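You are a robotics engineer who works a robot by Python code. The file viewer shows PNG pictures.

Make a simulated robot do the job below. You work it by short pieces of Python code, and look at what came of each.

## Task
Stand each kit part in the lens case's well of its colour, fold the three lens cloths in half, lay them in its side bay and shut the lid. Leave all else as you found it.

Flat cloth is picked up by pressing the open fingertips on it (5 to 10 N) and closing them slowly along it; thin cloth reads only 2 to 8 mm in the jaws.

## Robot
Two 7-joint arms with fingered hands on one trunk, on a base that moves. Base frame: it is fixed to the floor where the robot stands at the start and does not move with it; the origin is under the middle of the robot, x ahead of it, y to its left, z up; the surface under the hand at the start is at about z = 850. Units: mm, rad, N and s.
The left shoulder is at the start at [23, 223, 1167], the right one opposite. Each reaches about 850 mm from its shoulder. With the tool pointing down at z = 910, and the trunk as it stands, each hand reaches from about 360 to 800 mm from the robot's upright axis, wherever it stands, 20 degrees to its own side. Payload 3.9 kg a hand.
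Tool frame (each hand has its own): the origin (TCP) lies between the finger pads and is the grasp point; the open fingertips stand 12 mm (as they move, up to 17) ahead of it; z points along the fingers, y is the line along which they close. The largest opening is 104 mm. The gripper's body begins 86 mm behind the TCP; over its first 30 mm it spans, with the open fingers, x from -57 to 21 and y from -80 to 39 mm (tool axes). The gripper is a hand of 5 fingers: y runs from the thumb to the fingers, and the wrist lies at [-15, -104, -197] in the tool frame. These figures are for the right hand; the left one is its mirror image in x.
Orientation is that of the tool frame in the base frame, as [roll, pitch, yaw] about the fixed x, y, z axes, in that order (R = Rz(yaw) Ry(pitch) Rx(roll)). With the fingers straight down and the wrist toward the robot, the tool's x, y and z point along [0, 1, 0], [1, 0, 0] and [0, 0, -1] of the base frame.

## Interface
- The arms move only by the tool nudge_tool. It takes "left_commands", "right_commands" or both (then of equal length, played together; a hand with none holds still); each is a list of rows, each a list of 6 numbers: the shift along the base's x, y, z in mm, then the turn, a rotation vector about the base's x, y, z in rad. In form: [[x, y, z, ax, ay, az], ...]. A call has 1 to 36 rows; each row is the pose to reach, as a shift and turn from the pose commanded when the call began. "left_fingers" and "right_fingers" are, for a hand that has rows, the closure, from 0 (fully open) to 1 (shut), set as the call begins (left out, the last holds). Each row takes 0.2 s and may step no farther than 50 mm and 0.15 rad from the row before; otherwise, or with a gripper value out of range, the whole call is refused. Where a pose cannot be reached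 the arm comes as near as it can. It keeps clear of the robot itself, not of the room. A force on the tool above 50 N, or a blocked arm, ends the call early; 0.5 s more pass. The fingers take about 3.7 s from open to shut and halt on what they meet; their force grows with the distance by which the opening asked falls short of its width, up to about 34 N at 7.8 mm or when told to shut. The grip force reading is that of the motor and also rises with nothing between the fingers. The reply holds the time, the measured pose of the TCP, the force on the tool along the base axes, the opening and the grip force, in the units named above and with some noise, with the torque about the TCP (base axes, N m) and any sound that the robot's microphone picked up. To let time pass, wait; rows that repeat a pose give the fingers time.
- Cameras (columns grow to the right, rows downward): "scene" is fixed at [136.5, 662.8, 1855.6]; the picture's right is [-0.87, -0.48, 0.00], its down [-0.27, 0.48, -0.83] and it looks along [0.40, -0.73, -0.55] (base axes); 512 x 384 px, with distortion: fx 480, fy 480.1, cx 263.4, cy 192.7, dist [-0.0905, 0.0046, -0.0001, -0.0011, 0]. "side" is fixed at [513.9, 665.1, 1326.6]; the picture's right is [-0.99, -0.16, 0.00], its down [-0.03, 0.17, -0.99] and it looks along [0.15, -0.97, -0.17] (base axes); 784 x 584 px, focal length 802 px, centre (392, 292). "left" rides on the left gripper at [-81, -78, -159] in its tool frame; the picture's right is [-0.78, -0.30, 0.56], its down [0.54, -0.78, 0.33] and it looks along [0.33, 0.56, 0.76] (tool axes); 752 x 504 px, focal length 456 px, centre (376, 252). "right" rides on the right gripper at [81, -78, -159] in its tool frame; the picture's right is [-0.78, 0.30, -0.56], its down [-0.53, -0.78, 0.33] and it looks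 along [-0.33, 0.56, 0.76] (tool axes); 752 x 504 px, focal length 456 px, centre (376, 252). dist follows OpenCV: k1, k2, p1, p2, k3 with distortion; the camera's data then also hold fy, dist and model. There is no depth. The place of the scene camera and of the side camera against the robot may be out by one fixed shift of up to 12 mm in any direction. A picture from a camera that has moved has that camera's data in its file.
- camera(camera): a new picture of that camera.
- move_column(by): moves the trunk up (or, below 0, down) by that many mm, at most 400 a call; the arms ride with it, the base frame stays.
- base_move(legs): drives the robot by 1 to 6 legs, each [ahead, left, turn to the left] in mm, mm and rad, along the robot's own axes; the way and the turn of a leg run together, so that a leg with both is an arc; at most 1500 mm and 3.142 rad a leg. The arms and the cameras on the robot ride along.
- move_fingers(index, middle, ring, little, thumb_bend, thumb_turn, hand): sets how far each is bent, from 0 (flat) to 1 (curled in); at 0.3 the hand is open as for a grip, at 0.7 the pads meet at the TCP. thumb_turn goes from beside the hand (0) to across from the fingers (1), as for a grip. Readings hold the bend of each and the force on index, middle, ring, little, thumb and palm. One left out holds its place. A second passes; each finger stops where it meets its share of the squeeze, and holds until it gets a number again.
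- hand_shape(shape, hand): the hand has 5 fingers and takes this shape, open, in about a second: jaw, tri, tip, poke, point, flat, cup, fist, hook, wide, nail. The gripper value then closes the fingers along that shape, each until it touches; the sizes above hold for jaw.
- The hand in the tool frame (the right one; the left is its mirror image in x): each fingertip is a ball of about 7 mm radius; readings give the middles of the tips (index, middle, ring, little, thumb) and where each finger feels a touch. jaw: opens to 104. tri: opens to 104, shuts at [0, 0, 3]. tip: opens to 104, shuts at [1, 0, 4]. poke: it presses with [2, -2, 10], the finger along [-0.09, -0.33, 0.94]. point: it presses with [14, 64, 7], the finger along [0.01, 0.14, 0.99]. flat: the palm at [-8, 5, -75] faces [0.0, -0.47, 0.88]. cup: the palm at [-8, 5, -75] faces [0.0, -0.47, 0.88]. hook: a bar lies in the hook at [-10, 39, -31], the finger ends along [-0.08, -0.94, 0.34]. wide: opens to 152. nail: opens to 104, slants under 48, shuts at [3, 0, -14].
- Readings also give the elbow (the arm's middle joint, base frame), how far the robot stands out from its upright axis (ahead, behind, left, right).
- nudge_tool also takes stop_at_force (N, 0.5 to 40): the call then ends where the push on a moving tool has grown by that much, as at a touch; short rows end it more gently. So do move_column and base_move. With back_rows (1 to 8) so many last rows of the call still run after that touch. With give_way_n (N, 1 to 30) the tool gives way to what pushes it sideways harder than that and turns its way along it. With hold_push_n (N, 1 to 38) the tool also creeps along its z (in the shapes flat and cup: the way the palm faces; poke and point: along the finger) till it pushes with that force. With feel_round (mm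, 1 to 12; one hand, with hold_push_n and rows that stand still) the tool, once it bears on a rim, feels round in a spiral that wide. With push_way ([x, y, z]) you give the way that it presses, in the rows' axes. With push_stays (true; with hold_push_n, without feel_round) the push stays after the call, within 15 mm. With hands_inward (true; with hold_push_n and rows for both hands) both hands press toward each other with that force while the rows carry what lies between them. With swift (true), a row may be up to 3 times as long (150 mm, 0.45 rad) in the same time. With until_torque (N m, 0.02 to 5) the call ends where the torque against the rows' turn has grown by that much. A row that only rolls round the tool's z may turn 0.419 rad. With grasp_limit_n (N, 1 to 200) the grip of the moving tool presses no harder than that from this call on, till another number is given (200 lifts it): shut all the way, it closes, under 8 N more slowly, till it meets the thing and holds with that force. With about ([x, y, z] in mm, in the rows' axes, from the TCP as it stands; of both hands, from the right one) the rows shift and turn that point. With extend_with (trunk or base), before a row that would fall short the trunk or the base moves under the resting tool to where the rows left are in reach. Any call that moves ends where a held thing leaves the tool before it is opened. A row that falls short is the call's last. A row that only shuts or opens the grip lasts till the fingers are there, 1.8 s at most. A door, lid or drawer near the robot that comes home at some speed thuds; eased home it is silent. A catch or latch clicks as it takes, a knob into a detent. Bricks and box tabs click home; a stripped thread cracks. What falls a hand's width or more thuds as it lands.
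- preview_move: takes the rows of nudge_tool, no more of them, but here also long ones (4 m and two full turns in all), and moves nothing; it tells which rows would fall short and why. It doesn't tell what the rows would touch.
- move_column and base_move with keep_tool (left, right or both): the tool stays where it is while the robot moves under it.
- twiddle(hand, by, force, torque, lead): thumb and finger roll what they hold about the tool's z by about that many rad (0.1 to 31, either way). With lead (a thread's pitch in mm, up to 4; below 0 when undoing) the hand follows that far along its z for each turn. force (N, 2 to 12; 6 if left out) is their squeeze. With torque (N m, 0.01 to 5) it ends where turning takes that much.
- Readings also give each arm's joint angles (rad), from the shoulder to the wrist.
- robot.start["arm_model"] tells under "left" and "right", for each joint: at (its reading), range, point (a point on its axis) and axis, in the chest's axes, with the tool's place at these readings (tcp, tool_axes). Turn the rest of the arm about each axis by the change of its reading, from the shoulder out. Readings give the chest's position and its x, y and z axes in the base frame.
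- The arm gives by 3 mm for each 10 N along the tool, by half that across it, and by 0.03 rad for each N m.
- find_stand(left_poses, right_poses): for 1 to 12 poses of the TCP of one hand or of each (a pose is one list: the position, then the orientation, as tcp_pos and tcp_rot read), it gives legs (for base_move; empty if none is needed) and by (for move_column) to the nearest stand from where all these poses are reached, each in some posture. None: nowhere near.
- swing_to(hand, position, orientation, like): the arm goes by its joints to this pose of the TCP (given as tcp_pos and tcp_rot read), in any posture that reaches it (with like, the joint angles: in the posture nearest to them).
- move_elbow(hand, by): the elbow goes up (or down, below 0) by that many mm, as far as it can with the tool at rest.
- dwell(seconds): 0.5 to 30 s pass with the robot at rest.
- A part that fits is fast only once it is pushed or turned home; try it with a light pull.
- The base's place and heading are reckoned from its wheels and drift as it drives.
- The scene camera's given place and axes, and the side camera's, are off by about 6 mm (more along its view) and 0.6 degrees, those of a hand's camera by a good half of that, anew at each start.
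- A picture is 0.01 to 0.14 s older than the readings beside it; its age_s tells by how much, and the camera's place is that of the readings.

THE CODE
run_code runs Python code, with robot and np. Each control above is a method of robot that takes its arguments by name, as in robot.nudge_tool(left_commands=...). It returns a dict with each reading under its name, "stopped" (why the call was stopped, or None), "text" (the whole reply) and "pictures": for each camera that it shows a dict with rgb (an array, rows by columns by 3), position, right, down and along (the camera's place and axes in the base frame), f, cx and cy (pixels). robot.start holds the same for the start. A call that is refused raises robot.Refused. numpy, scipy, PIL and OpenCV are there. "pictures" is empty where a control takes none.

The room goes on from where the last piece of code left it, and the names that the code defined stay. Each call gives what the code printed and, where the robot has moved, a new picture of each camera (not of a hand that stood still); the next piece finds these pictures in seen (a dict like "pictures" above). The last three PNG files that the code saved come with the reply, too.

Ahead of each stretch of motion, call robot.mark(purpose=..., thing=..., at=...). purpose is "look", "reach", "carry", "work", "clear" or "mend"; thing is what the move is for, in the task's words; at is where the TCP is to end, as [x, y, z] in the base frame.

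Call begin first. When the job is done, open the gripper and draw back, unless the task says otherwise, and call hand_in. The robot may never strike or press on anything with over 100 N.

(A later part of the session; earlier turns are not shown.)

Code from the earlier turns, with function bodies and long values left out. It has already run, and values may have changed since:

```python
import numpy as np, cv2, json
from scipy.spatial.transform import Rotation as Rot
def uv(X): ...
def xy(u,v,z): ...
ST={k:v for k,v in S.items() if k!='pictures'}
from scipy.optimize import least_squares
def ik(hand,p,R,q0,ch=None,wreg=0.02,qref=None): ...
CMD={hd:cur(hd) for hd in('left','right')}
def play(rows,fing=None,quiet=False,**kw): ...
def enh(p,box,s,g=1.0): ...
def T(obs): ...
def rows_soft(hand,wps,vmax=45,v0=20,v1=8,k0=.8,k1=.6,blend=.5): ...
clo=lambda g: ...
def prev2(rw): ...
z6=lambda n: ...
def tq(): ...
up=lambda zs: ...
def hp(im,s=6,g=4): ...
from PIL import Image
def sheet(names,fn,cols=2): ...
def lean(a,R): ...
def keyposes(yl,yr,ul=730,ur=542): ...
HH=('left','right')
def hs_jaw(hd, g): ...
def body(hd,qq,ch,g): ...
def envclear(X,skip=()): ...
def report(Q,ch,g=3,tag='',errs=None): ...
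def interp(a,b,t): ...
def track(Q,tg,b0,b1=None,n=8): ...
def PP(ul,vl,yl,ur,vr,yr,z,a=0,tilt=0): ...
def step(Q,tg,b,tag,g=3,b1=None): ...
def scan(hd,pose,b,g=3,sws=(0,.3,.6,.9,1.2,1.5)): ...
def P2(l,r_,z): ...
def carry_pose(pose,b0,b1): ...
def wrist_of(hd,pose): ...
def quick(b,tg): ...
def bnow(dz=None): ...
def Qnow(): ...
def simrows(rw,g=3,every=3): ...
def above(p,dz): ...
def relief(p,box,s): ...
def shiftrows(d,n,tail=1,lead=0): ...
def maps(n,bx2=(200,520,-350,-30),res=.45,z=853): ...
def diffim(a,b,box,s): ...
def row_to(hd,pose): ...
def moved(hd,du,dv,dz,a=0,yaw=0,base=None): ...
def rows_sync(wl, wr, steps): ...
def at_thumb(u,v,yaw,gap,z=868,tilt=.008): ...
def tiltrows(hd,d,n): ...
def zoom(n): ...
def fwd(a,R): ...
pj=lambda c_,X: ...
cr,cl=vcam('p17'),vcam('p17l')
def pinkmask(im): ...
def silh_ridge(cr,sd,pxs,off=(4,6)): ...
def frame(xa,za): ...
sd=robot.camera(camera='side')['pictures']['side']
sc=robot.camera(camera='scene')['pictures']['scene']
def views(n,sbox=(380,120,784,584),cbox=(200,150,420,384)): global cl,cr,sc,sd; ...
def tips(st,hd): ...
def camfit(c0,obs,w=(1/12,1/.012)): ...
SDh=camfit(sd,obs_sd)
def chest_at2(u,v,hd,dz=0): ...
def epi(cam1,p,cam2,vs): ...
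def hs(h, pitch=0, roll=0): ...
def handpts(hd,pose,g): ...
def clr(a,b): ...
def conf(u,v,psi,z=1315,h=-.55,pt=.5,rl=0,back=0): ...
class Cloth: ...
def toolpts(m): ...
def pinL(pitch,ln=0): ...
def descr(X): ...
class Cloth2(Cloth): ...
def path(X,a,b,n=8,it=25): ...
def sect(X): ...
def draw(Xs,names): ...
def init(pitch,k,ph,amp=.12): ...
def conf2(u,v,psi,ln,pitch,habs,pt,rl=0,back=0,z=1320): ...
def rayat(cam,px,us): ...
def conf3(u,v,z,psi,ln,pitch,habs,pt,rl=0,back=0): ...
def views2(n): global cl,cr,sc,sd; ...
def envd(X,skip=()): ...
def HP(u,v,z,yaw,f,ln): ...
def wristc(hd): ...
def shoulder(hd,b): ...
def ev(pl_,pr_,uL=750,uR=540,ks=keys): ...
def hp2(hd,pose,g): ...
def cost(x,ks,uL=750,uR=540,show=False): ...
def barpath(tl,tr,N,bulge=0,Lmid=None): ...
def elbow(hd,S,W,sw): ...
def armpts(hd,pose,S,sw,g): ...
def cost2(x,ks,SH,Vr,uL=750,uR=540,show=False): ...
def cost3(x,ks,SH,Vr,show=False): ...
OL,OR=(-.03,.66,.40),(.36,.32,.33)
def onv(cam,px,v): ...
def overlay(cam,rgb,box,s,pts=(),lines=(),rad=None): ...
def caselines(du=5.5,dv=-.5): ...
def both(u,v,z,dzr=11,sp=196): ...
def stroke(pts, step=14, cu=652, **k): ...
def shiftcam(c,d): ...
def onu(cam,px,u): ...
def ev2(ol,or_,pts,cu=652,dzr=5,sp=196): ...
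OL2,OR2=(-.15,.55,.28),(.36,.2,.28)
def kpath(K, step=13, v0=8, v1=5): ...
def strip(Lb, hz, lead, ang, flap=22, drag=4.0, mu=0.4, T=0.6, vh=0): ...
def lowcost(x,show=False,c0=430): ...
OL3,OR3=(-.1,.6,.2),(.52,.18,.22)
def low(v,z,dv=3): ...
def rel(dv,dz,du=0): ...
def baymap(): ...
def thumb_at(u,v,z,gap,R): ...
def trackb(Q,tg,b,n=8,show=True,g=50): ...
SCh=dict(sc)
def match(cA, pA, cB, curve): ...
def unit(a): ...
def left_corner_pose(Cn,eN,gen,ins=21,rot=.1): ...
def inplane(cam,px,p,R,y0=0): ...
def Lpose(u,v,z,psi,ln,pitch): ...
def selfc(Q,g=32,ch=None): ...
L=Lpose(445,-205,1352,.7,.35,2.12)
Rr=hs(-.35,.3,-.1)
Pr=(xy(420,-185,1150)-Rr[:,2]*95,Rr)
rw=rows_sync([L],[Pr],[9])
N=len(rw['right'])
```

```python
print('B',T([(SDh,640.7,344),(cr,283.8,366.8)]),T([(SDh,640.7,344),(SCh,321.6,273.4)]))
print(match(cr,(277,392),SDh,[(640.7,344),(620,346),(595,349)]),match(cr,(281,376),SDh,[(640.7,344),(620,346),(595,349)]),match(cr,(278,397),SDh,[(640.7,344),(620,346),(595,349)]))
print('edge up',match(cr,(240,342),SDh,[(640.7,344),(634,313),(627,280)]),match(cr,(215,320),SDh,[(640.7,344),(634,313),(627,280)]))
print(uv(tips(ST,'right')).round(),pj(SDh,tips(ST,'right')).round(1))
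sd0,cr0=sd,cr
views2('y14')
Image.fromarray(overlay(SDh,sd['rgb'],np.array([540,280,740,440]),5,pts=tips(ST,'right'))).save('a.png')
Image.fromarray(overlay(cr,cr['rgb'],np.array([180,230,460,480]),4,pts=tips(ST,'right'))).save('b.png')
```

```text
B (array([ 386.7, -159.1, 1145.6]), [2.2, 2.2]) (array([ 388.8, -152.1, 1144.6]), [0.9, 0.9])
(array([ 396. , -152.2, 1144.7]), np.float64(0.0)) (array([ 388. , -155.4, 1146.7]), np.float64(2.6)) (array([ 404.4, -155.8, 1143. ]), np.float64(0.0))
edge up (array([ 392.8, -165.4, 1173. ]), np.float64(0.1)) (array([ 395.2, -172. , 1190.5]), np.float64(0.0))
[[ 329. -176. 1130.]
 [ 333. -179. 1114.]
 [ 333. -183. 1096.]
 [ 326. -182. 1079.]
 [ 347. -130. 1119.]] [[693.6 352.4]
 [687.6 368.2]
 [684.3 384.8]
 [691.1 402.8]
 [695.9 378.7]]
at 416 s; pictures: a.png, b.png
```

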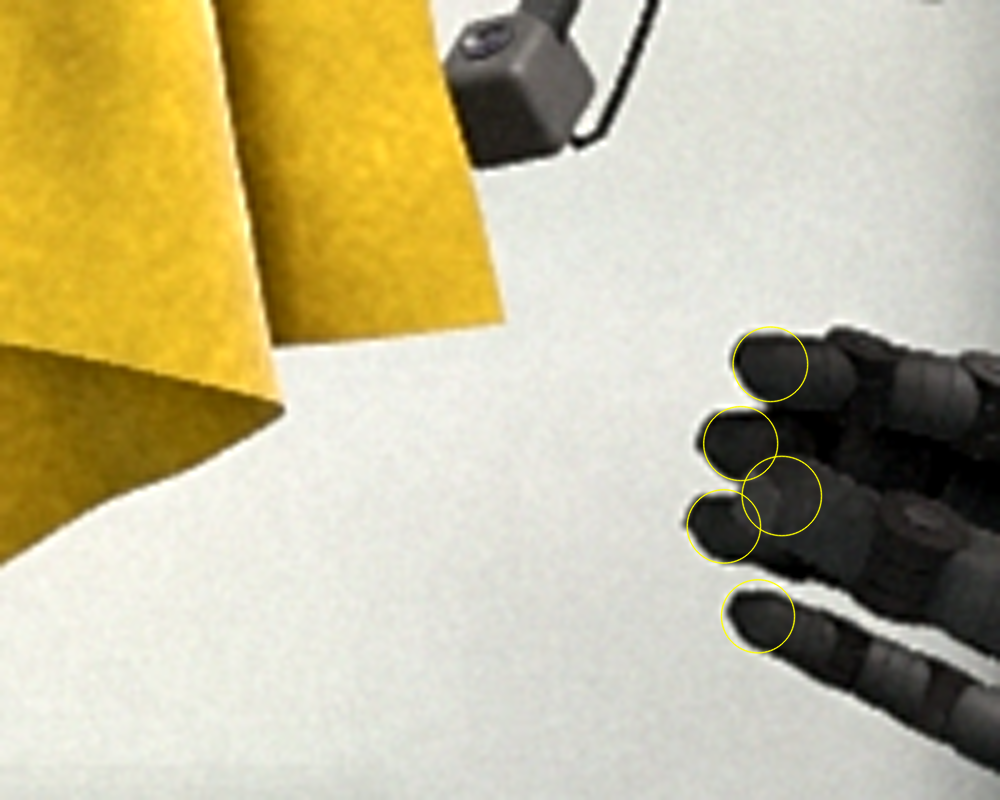

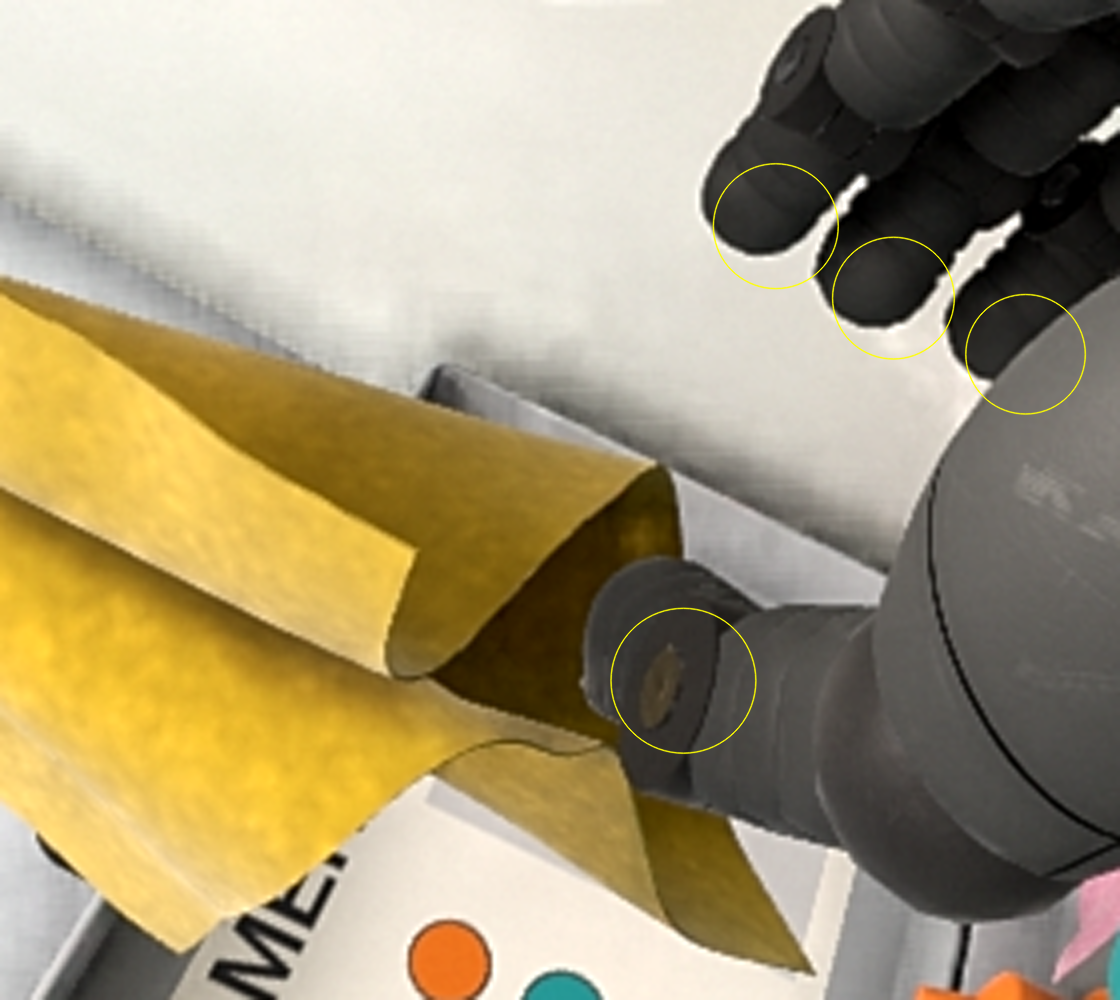

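```python
dc=np.array([3.5,6])
print('B',T([(SDh,640.7,344),(cr,*(np.array([283.8,366.8])+dc))]))
print('tube',T([(SDh,596.5,361.5),(SCh,303.7,274.8)]),T([(SDh,596.5,361.5),(cr,*(np.array([234,459])+dc))]))
for px in [(281,376),(277,388),(277,396),(282,399),(290,398),(300,389)]:
    print(px,[uv(onu(cr,np.array(px)+dc,u)).round() for u in (395,405,415,425,435,445)])
Rg=hs(-.08,.3,.05);G=(xy(405,-160,1160),Rg)
mid=(G[0]-Rg[:,2]*40,interp(CMD['right'],G,.75)[1])
rw={'right':rows_soft('right',[mid,G],vmax=22,v0=10,v1=5)};print(len(rw['right']));simrows(rw,32,4)
print(uv(handpts('right',G,32)[:,:3]).round()[[0,1,2,3]])
```

```text
B (array([ 387.3, -158. , 1144.3]), [0.6, 0.6])
tube (array([ 428.2, -153.6, 1128.8]), [0.8, 0.8]) (array([ 435.8, -131.5, 1140.1]), [4.4, 4.4])
(281, 376) [array([ 395., -159., 1144.]), array([ 405., -166., 1144.]), array([ 415., -173., 1144.]), array([ 425., -181., 1144.]), array([ 435., -188., 1143.]), array([ 445., -196., 1143.])]
(277, 388) [array([ 395., -151., 1143.]), array([ 405., -159., 1143.]), array([ 415., -166., 1142.]), array([ 425., -173., 1142.]), array([ 435., -180., 1142.]), array([ 445., -187., 1142.])]
(277, 396) [array([ 395., -148., 1141.]), array([ 405., -154., 1141.]), array([ 415., -161., 1140.]), array([ 425., -168., 1140.]), array([ 435., -175., 1140.]), array([ 445., -182., 1140.])]
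(282, 399) [array([ 395., -147., 1138.]), array([ 405., -154., 1138.]), array([ 415., -161., 1137.]), array([ 425., -168., 1137.]), array([ 435., -175., 1137.]), array([ 445., -182., 1136.])]
(290, 398) [array([ 395., -150., 1135.]), array([ 405., -157., 1134.]), array([ 415., -164., 1134.]), array([ 425., -171., 1133.]), array([ 435., -178., 1133.]), array([ 445., -185., 1132.])]
(300, 389) [array([ 395., -157., 1132.]), array([ 405., -164., 1132.]), array([ 415., -172., 1131.]), array([ 425., -179., 1130.]), array([ 435., -187., 1130.]), array([ 445., -194., 1129.])]
7
row3 self 34 (36,1)
      l [ 1.84 -0.07 -2.    1.02 -0.15 -1.96 -0.03] sw2.08 el [ 300.   28. 1290.] hand 275rwall#35 arm 328table#8 err 0
      r [ 0.7  -0.02 -1.2   1.74 -1.1  -1.44  2.95] sw0.67 el [ -37. -178.  968.] hand 243near#12 arm 158table#0 err 0
row7 self 10 (40,36)
      l [ 1.84 -0.07 -2.    1.02 -0.15 -1.96 -0.03] sw2.08 el [ 300.   28. 1290.] hand 275rwall#35 arm 328table#8 err 0
      r [ 0.78 -0.05 -1.12  1.66 -0.95 -1.26  3.  ] sw0.68 el [ -17. -184.  987.] hand 232near#12 arm 167table#1 err 0
every row is in reach
right fingertips at the last pose, as now bent (base frame): [[437.0, -93.0, 1165.0], [441.0, -92.0, 1148.0], [443.0, -91.0, 1131.0], [436.0, -93.0, 1113.0], [428.0, -43.0, 1161.0]]
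[[ 406. -184. 1166.]
 [ 386. -193. 1159.]
 [ 362. -196. 1152.]
 [ 333. -185. 1143.]]
at 416 s; pictures: scene, side
```

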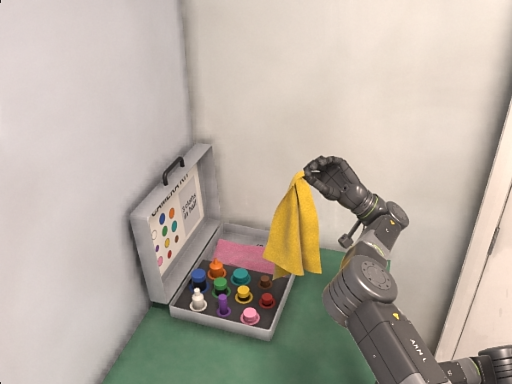

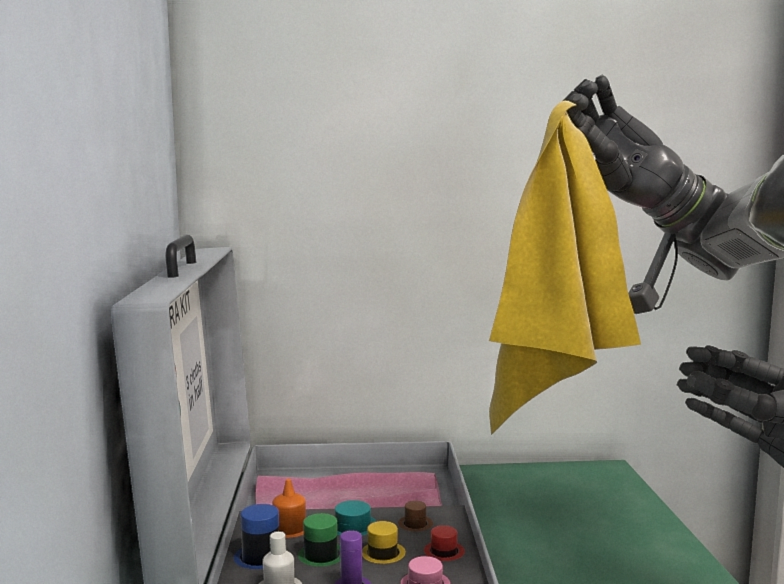

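```python
Rg=hs(-.1,.33,-.02);G=(xy(405,-161,1160),Rg)
mid=(G[0]-Rg[:,2]*40,interp(CMD['right'],G,.75)[1])
rw={'right':rows_soft('right',[mid,G],vmax=20,v0=10,v1=5)}
a=handpts('left',CMD['left'],3);print(clr(a,handpts('right',G,32)),clr(a,handpts('right',mid,32)))
Q,E=track(Qnow(),{'right':G},bnow());print(selfc(Q),E)
robot.mark(purpose='reach',thing='yellow lens cloth (second corner)',at=G[0].tolist())
play(rw,{'right':clo(31)},stop_at_force=8)
views2('y15')
Image.fromarray(overlay(SDh,sd['rgb'],np.array([540,260,740,420]),5,pts=tips(ST,'right'))).save('a.png')
Image.fromarray(enh(cr,np.array([230,200,470,440]),4)).save('b.png')
```

```text
(np.float64(16.943922653162204), np.int64(36), np.int64(2)) (np.float64(27.626469158665202), np.int64(36), np.int64(1))
(np.float64(17.02464574572437), np.int64(36), np.int64(2)) {'left': np.float64(7.768188482887863e-15), 'right': np.float64(0.0049771065212512655)}
[419.2] right uv[ 405.9 -160.6 1158.4] err[ 0.8  0.6 -1.6] 0.005 F[-3.1, -1.7, -0.1] gap 28.8 gf 0.1 ff[0.0, 0.1, 0.0, 0.0, 0.0, 0.0] elbow[ -20. -170.  978.] q[0.731, -0.079, -1.098, 1.611, -1.087, -1.213, 3.009]
    right joints allow a turn about the tool's z of: [0.698, -6.283] | stops so far: 4
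at 419 s; pictures: scene, right, side, a.png, b.png
```

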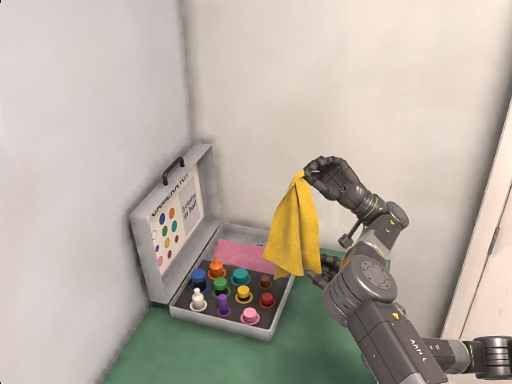

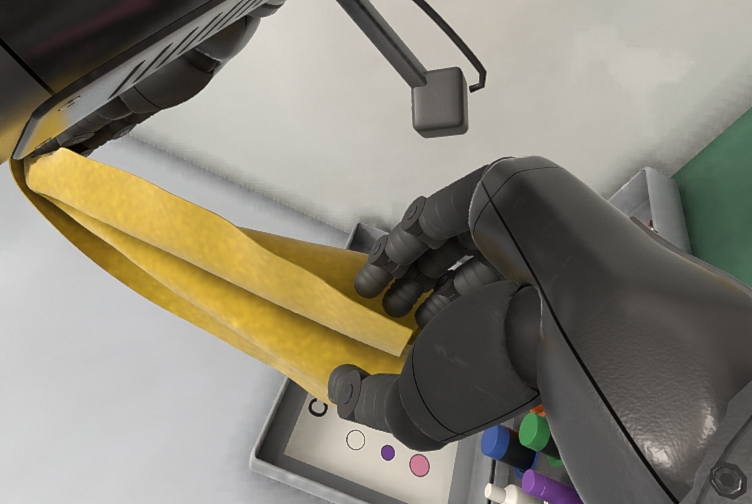

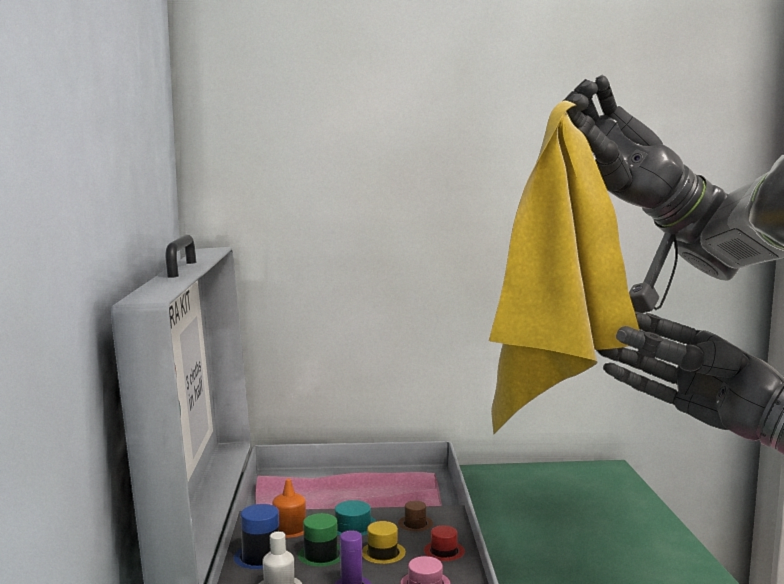

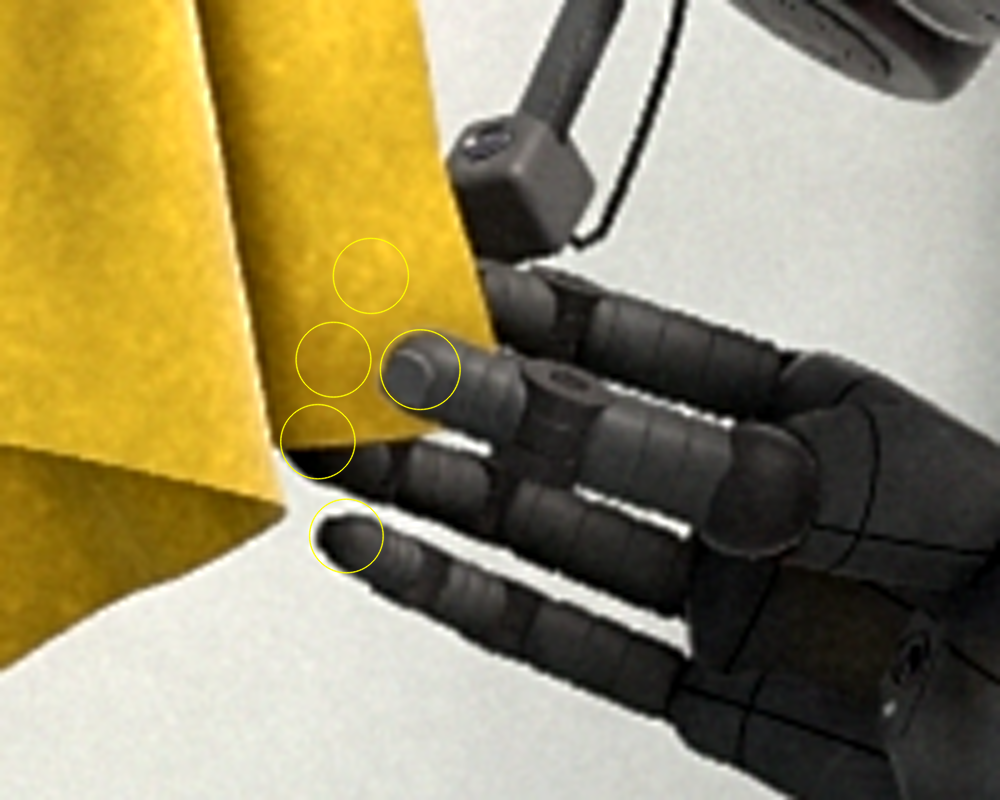

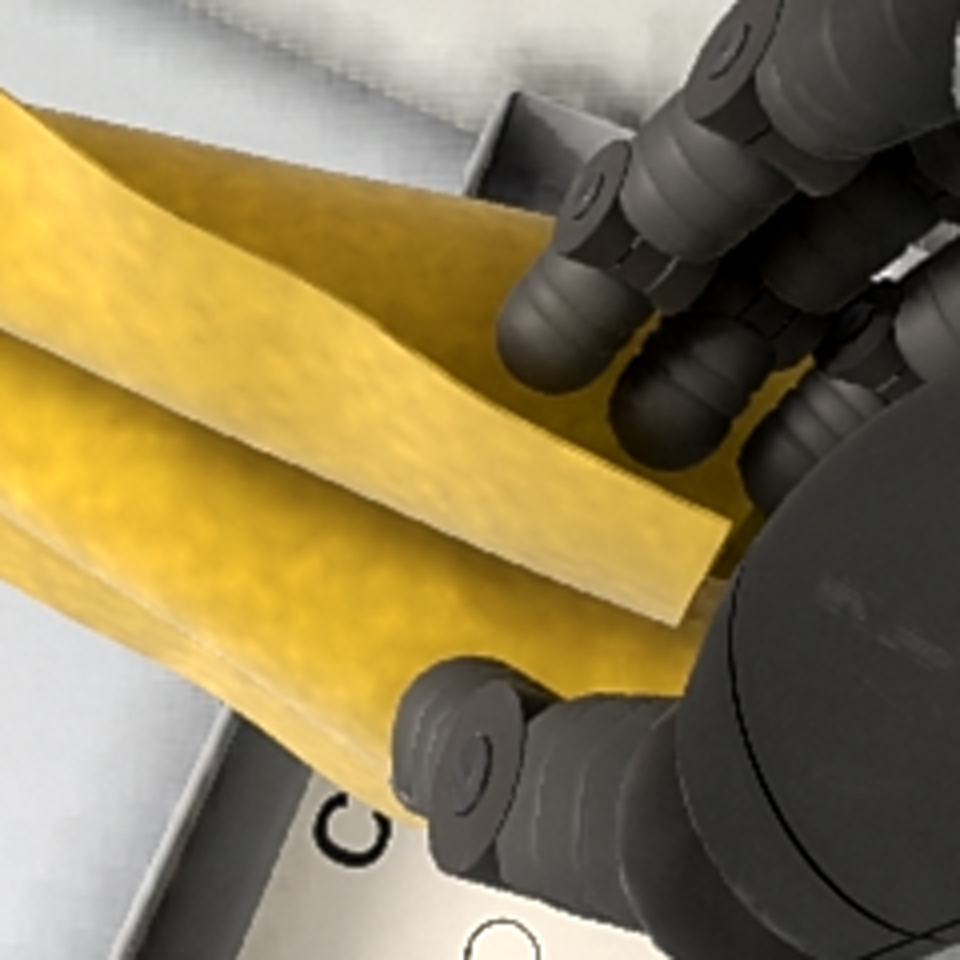

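```python
robot.mark(purpose='reach',thing='yellow lens cloth (second corner)',at=G[0].tolist())
play({'right':[[0,0,1,0,0,0]]},{'right':1.0})
views2('y16')
Image.fromarray(overlay(SDh,sd['rgb'],np.array([540,260,740,420]),5,pts=tips(ST,'right'))).save('a.png')
Image.fromarray(enh(cr,np.array([230,200,470,440]),4)).save('b.png')
```

```text
[420.8] right uv[ 405.8 -161.5 1159.8] err[ 0.9 -0.3 -1.2] 0.004 F[-3.0, -1.7, 0.1] gap 0.0 gf 29.6 ff[0.0, 0.1, 0.1, 0.1, 0.1, 0.0] elbow[ -19. -170.  979.] q[0.733, -0.079, -1.094, 1.613, -1.084, -1.213, 3.005]
    right joints allow a turn about the tool's z of: [0.698, -6.283] | stops so far: 4
at 423 s; pictures: scene, right, side, a.png, b.png
```

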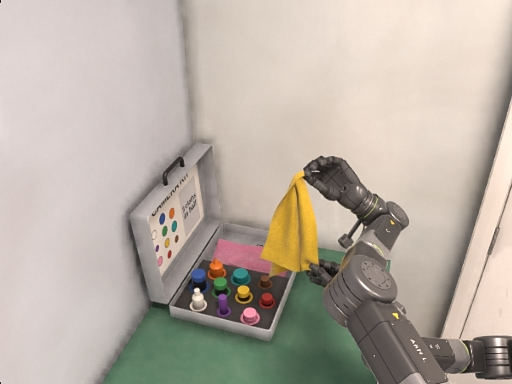

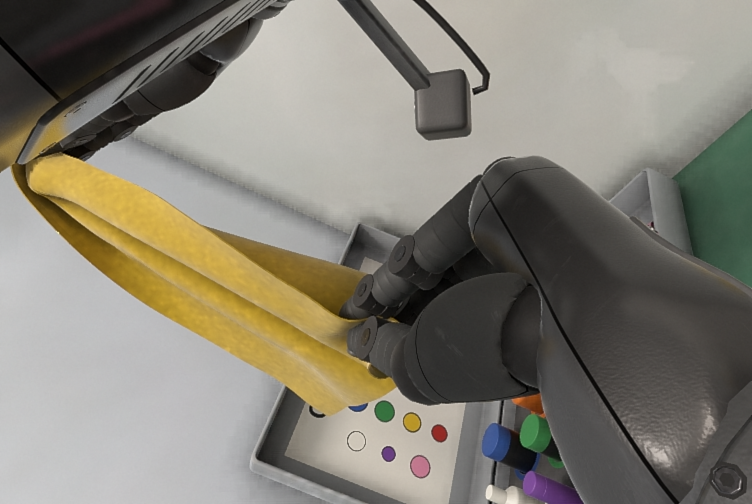

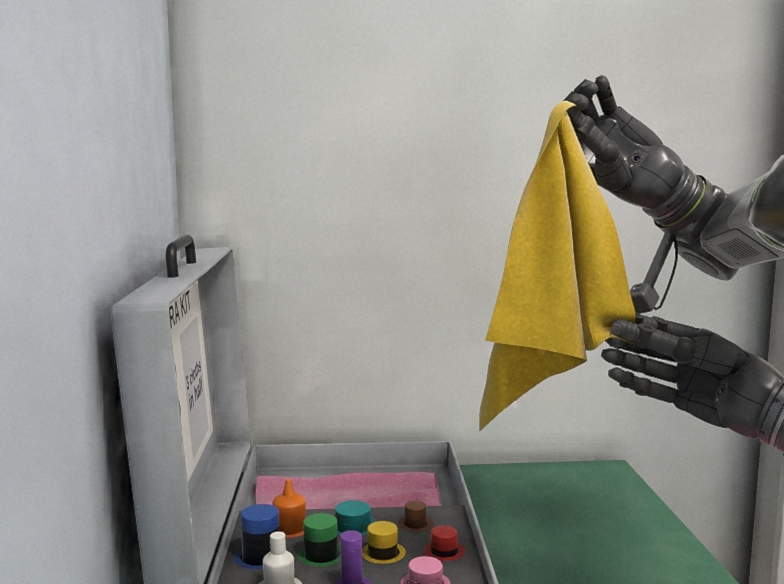

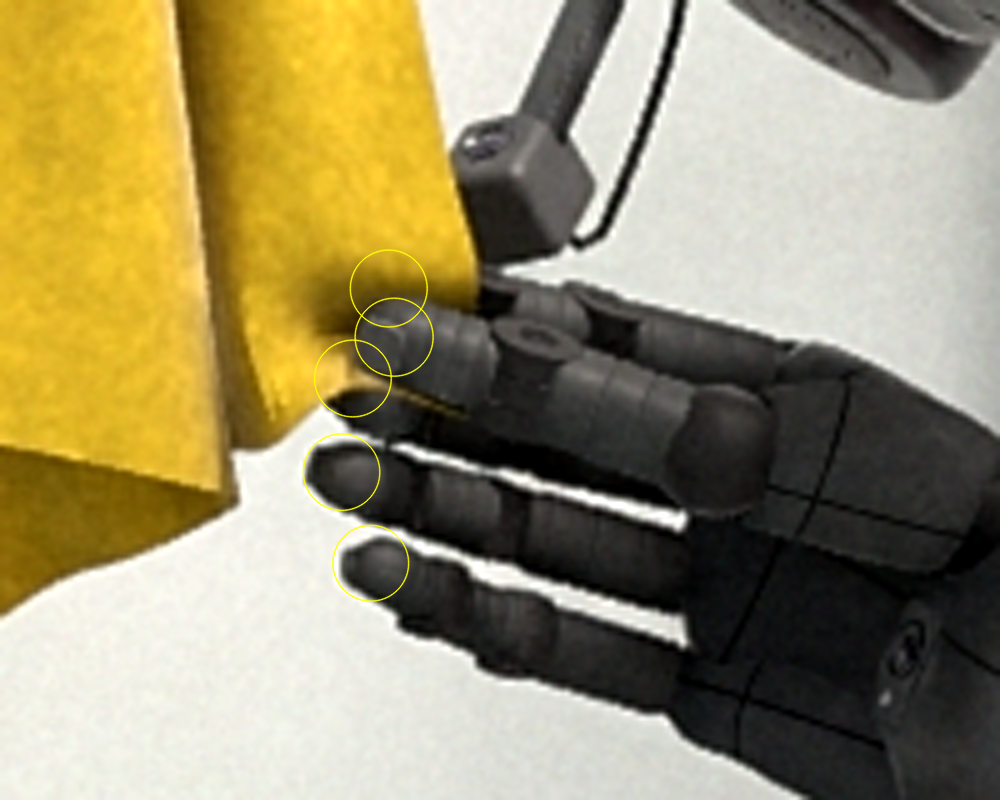

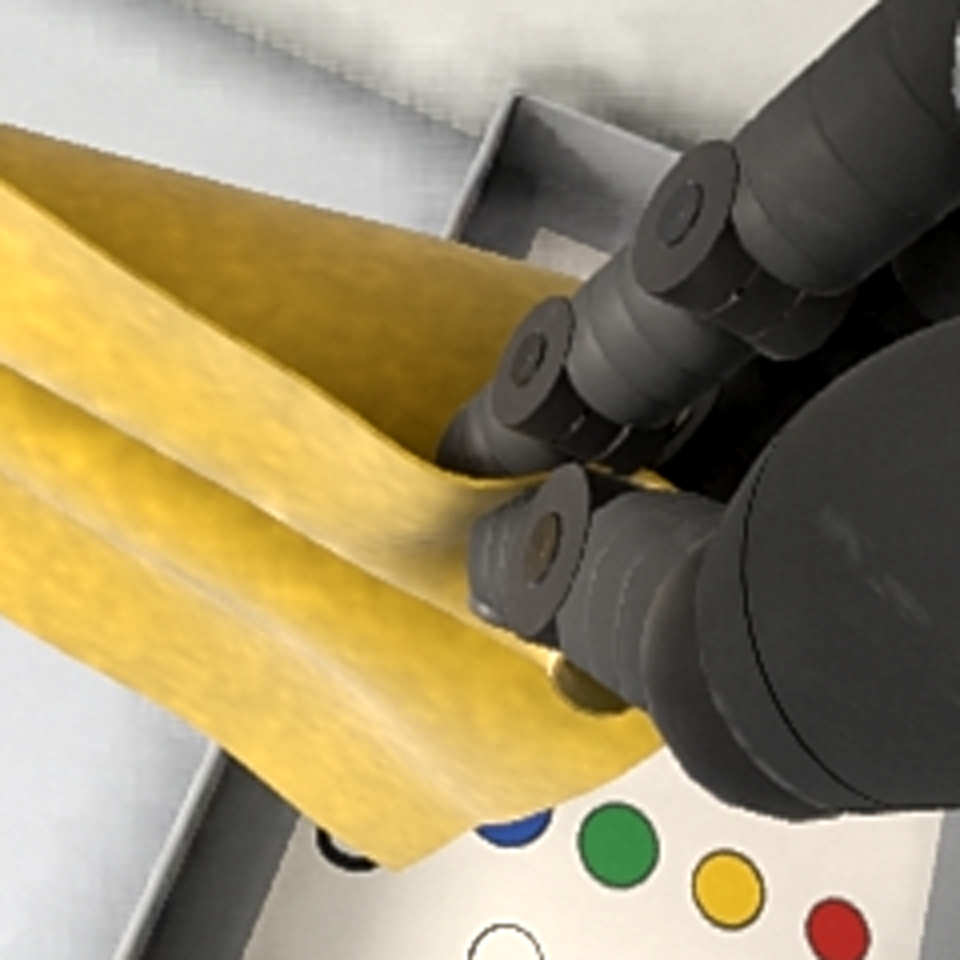

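```python
print(OL,OR,OL2,OR2,OL3,OR3)
rw=barpath(HP(602,-170,1215,*OL),HP(398,-170,1219,*OR),20,bulge=15);simrows(rw,3,2)
```

```text
(-0.03, 0.66, 0.4) (0.36, 0.32, 0.33) (-0.15, 0.55, 0.28) (0.36, 0.2, 0.28) (-0.1, 0.6, 0.2) (0.52, 0.18, 0.22)
left max step 15.0 0.124
right max step 5.0 0.111
row2 self 11 (40,36)
      l [ 1.86 -0.01 -1.95  1.11 -0.1  -1.91 -0.04] sw2.03 el [ 313.   42. 1300.] hand 288rwall#35 arm 329table#8 err 0
      r [ 0.75 -0.08 -1.07  1.67 -0.98 -1.25  2.84] sw0.62 el [ -15. -173.  982.] hand 240near#12 arm 170table#1 err 0
row4 self 2 (40,36)
      l [ 1.89  0.08 -1.87  1.21 -0.02 -1.82 -0.05] sw1.96 el [ 330.   64. 1310.] hand 309rwall#35 arm 329table#8 err 0
      r [ 0.79 -0.09 -1.04  1.73 -0.83 -1.33  2.61] sw0.62 el [  -6. -176.  992.] hand 252near#12 arm 185table#2 err 0
row6 self -11 (36,2)
      l [ 1.91  0.18 -1.77  1.31  0.09 -1.69 -0.07] sw1.87 el [ 350.   91. 1317.] hand 320lidtop#0 arm 329table#8 err 0
      r [ 0.85 -0.11 -1.01  1.77 -0.68 -1.45  2.36] sw0.63 el [   9. -180. 1009.] hand 268near#12 arm 192table#4 err 0
row8 self -19 (39,36)
      l [ 1.91  0.29 -1.67  1.38  0.23 -1.55 -0.1 ] sw1.76 el [ 370.  123. 1317.] hand 293lidtop#0 arm 329table#8 err 0
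      r [ 0.94 -0.15 -0.97  1.78 -0.54 -1.59  2.12] sw0.65 el [  29. -183. 1034.] hand 285near#12 arm 192table#4 err 0
row10 self -18 (39,36)
      l [ 1.89  0.41 -1.56  1.41  0.4  -1.39 -0.13] sw1.64 el [ 388.  155. 1310.] hand 266lidtop#0 arm 329table#8 err 0
      r [ 1.04 -0.19 -0.93  1.74 -0.42 -1.73  1.91] sw0.68 el [  48. -185. 1063.] hand 301near#8 arm 201table#4 err 0
row12 self -16 (38,36)
      l [ 1.85  0.52 -1.46  1.42  0.57 -1.24 -0.15] sw1.53 el [ 403.  186. 1296.] hand 240lidtop#0 arm 328table#7 err 0
      r [ 1.15 -0.22 -0.9   1.67 -0.31 -1.84  1.72] sw0.72 el [  64. -186. 1094.] hand 313near#8 arm 216table#4 err 0
row14 self -9 (38,36)
      l [ 1.79  0.61 -1.38  1.42  0.73 -1.09 -0.17] sw1.43 el [ 414.  214. 1278.] hand 217lidtop#4 arm 324table#7 err 0
      r [ 1.24 -0.25 -0.89  1.58 -0.23 -1.92  1.55] sw0.77 el [  76. -185. 1123.] hand 321near#16 arm 235table#4 err 0
row16 self 5 (35,36)
      l [ 1.72  0.69 -1.31  1.42  0.88 -0.97 -0.19] sw1.37 el [ 420.  237. 1258.] hand 198lidtop#8 arm 319table#7 err 0
      r [ 1.32 -0.27 -0.89  1.49 -0.16 -1.96  1.41] sw0.81 el [  84. -182. 1147.] hand 323near#16 arm 248cab#4 err 0
row18 self 12 (35,36)
      l [ 1.65  0.75 -1.27  1.43  0.99 -0.86 -0.19] sw1.33 el [ 424.  256. 1240.] hand 185lidtop#8 arm 315table#4 err 0
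      r [ 1.37 -0.29 -0.9   1.42 -0.11 -1.99  1.3 ] sw0.85 el [  89. -179. 1164.] hand 325near#16 arm 252cab#4 err 0
row20 self 19 (35,36)
      l [ 1.6   0.79 -1.24  1.43  1.06 -0.79 -0.18] sw1.31 el [ 425.  268. 1228.] hand 179lidtop#8 arm 304table#4 err 0
      r [ 1.41 -0.3  -0.91  1.37 -0.07 -2.    1.23] sw0.88 el [  91. -177. 1175.] hand 325near#16 arm 255cab#4 err 0
every row is in reach
left fingertips at the last pose, as now bent (base frame): [[624.0, -47.0, 1208.0], [634.0, -31.0, 1217.0], [646.0, -26.0, 1229.0], [648.0, -21.0, 1248.0], [626.0, -42.0, 1218.0]]
right fingertips at the last pose, as now bent (base frame): [[436.0, -81.0, 1217.0], [417.0, -87.0, 1213.0], [404.0, -97.0, 1212.0], [389.0, -103.0, 1222.0], [425.0, -78.0, 1215.0]]
at 424 s; pictures: scene, side
```

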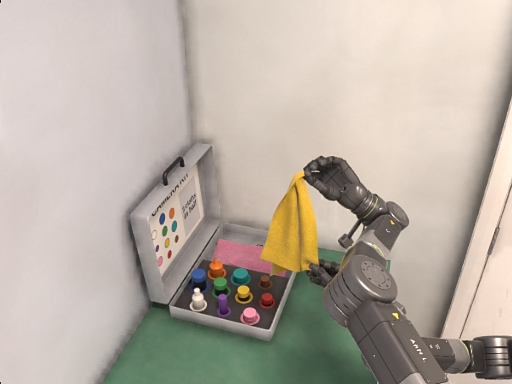

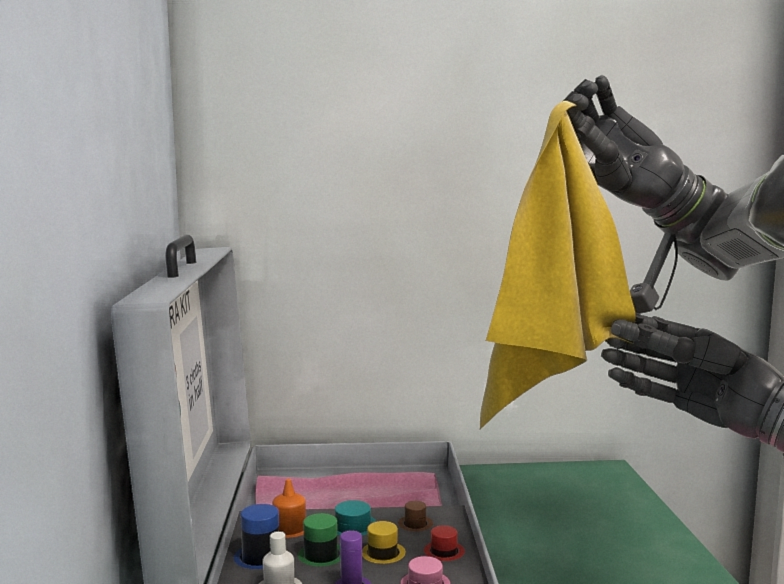

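```python
import time
rw0={k:v.copy() for k,v in rw.items()};N=20;tt=np.arange(1,N+1)/N
def mk(x):
    out={}
    for j,hd in enumerate(HH):
        r=rw0[hd].copy();a=x[6*j:6*j+3];b=x[6*j+3:6*j+6]
        for i,t in enumerate(tt):
            r[i,3:]=(Rot.from_rotvec(a*np.sin(np.pi*t)+b*np.sin(2*np.pi*t))*Rot.from_rotvec(r[i,3:])).as_rotvec()
        out[hd]=r
    return out
idx=[1,3,5,7,9,11,13,15,17]
def ev(x,Qs=None):
    r=mk(x);Q=Qnow();cs=[];es=[];QQ=[]
    for n,i in enumerate(idx):
        e=0
        for hd in HH:
            p0,Rc=CMD[hd];Q[hd],e1,e2=ik(hd,p0+r[hd][i,:3],Rot.from_rotvec(r[hd][i,3:]).as_matrix()@Rc,Q[hd]);e+=e1+100*e2
        a=body('left',Q['left'],None,3)[0];b=body('right',Q['right'],None,3)[0]
        D=np.linalg.norm(a[:,None,:3]-b[None,:,:3],axis=2)-a[:,None,3]-b[None,:,3]
        cs.append([D[36].min(),D[:,36].min(),D.min()]);es.append(e)
    return np.array(cs),np.array(es)
def res(x):
    cs,es=ev(x);return np.r_[np.maximum(0,30-cs).ravel(),es,x*18]
t0=time.time();s=least_squares(res,np.zeros(12),diff_step=None,x_scale=1,max_nfev=7,jac=lambda x:(lambda f0:np.array([(res(x+.02*e)-f0)/.02 for e in np.eye(12)]).T)(res(x)));print(time.time()-t0,s.x.round(2))
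print(ev(s.x)[0].round().T)
```

```text
41.186986684799194 [ 0.    0.16  0.04  0.02  0.1   0.04  0.22 -0.3   0.04  0.09 -0.09 -0.09]
[[30. 41. 49. 45. 34. 31. 33. 41. 50.]
 [34. 41. 43. 45. 41. 39. 39. 35. 29.]
 [30. 41. 43. 45. 34. 31. 33. 35. 29.]]
at 424 s; pictures: none, as the robot has not moved
```

```python
rw=mk(s.x);XS=s.x.copy()
for hd in rw:
    d=np.diff(np.vstack([np.zeros(6),rw[hd]]),axis=0);print(hd,np.linalg.norm(d[:,:3],axis=1).max().round(),np.linalg.norm(d[:,3:],axis=1).max().round(3))
from scipy.interpolate import interp1d
M=23;rw={h:interp1d(np.r_[0,tt],np.vstack([np.zeros(6),v]),axis=0,kind='cubic')(np.arange(1,M+1)/M) for h,v in rw.items()}
for hd in rw:
    d=np.diff(np.vstack([np.zeros(6),rw[hd]]),axis=0);print(hd,np.linalg.norm(d[:,3:],axis=1).max().round(3))
pv=robot.preview_move(**{hd+'_commands':rw[hd].tolist() for hd in rw})['text'];print(pv[:100])
if 'every row is in reach' in pv:
    robot.mark(purpose='carry',thing='yellow lens cloth',at=xy(602,-170,1215).tolist())
    play(rw)
    views2('y17');tq()
    Image.fromarray(enh(sd,np.array([340,160,760,560]),2.4)).save('a.png')
```

```text
left 15.0 0.116
right 5.0 0.16
left 0.101
right 0.14
right hand would fall short: row 3, 4, 5, 6, 7 (row 3: the arm would meet the robot's body; short by
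at 424 s; pictures: scene, side
```

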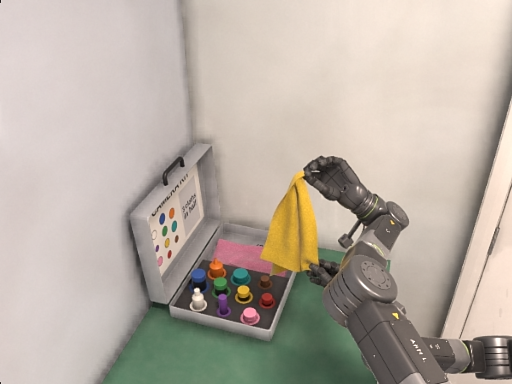

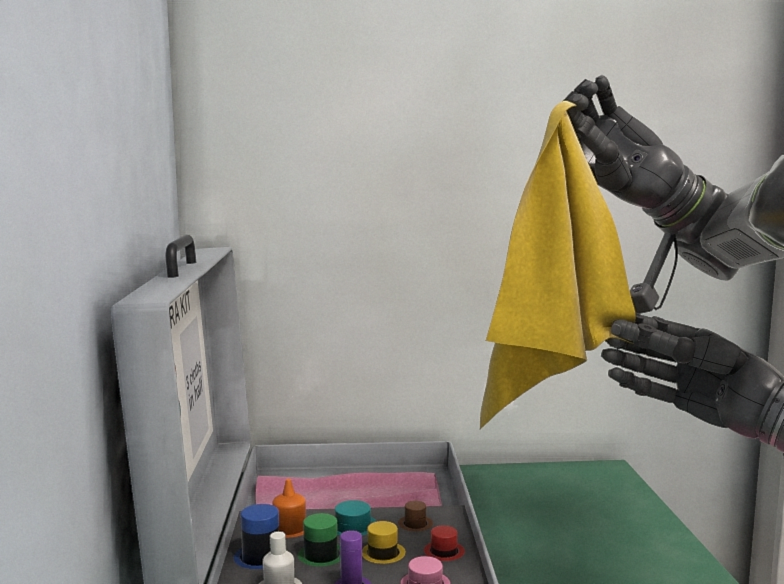

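```python
print(pv[:600])
rwB={k:v.copy() for k,v in rw.items()};t2=np.arange(1,M+1)/M
bump=np.sin(np.pi*t2**.6)
import io,contextlib
for sh in [(0,-25,0),(20,-20,0),(0,-40,0),(0,-25,15),(15,-45,10)]:
    r={h:v+np.c_[np.outer(bump,xy(*sh)),np.zeros((M,3))] for h,v in rwB.items()}
    print(sh,robot.preview_move(**{hd+'_commands':r[hd].tolist() for hd in r})['text'][:130].replace('\n',' '))
```

```text
right hand would fall short: row 3, 4, 5, 6, 7 (row 3: the arm would meet the robot's body; short by 4.0 mm and 0.035 rad; the last pose is in reach with the trunk moved by -50.0 mm; with extend_with the robot looks for a place from which the rows are in reach)
left fingertips at the last pose, as now bent (base frame): [[624.0, -47.0, 1208.0], [634.0, -31.0, 1217.0], [646.0, -26.0, 1229.0], [648.0, -21.0, 1248.0], [626.0, -42.0, 1218.0]]
right fingertips at the last pose, as now bent (base frame): [[436.0, -81.0, 1217.0], [417.0, -87.0, 1213.0], [404.0, -97.0, 1212.0], [389.0, -103.0, 1222.0]
(0, -25, 0) right hand would fall short: row 3, 4 (row 3: the arm would meet the robot's body; short by 5.0 mm and 0.035 rad; the last pose is
(20, -20, 0) right hand would fall short: row 2, 3, 4, 5, 6 (row 2: the arm would meet the robot's body; short by 5.0 mm and 0.035 rad; the las
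(0, -40, 0) every row is in reach left fingertips at the last pose, as now bent (base frame): [[624.0, -47.0, 1208.0], [634.0, -31.0, 1217.0],
(0, -25, 15) every row is in reach left fingertips at the last pose, as now bent (base frame): [[624.0, -47.0, 1208.0], [634.0, -31.0, 1217.0],
(15, -45, 10) right hand would fall short: row 3 (row 3: the arm would meet the robot's body; short by 7.0 mm and 0.035 rad; the last pose is in
at 424 s; pictures: scene, side
```

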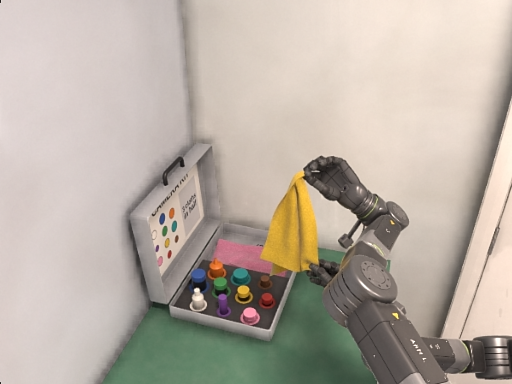

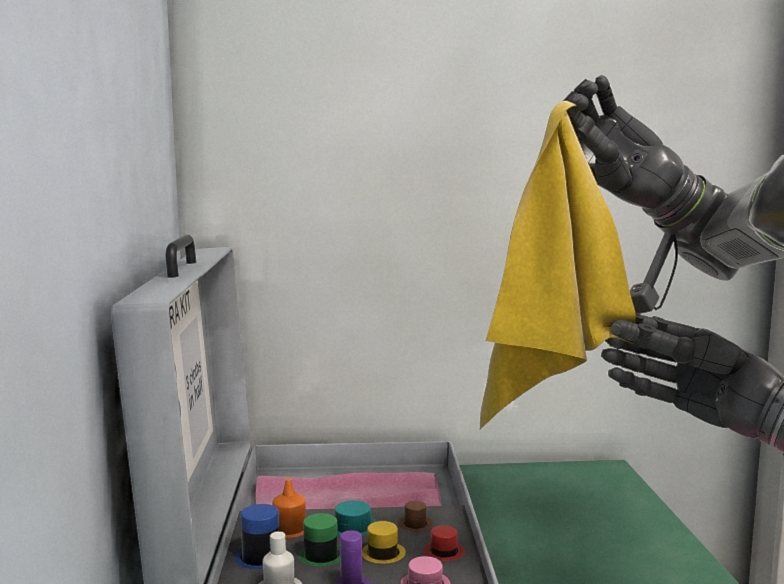

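```python
r={h:v+np.c_[np.outer(bump,xy(0,-32,15))+np.outer(np.sin(np.pi/2*t2**.6),xy(0,-10,0)),np.zeros((M,3))] for h,v in rwB.items()}
pv=robot.preview_move(**{hd+'_commands':r[hd].tolist() for hd in r})['text'];print(pv[:100])
if 'every row is in reach' in pv:
    robot.mark(purpose='carry',thing='yellow lens cloth',at=xy(602,-180,1215).tolist())
    play(r)
    views2('y17');tq()
    Image.fromarray(enh(sd,np.array([340,160,760,560]),2.4)).save('a.png')
```

```text
every row is in reach
left fingertips at the last pose, as now bent (base frame): [[626.0, -57.0, 12
[429.0] left uv[ 598.9 -181.3 1216.7] err[-2.8 -2.   1.7] 0.008 F[-10.0, -1.9, 0.3] gap 0.0 gf 34.1 ff[0.1, 0.0, 0.1, 0.0, 0.1, 0.0] elbow[ 415.  224. 1168.] q[1.351, 0.632, -0.777, 1.412, 0.885, -0.998, -0.361]
[429.0] right uv[ 400.2 -179.4 1218.2] err[ 2.   1.1 -0.8] 0.004 F[7.6, 1.4, 0.5] gap 0.0 gf 34.0 ff[0.0, 0.0, 0.0, 0.0, 0.0, 0.0] elbow[  63. -225. 1272.] q[1.737, -0.12, -1.312, 1.367, 0.545, -1.888, 1.628]
    left joints allow a turn about the tool's z of: [1.396, -1.047] | right joints allow a turn about the tool's z of: [0.698, -2.793] | stops so far: 4
Traceback (most recent call last):
  File "code239", line 7, in <module>
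    views2('y17');tq()
    ~~~~~~^^^^^^^
  File "code164", line 6, in views2
    look(n,'right');look(n+'l','left');cr,cl=vcam(n),vcam(n+'l')
    ~~~~^^^^^^^^^^^
  File "code66", line 4, in look
    stash(name,hand);STAND[name]=REF;return vcam(name)
                                            ~~~~^^^^^^
  File "code25", line 36, in vcam
    M_=M_ or M;return corr(VIEWS[v]['pic'],VIEWS[v]['hand'],STAND[v],M_,M_['view'].get(v))
                                                                        ~~^^^^^^^^
TypeError: 'int' object is not subscriptable
at 430 s; pictures: scene, right, left, side
```

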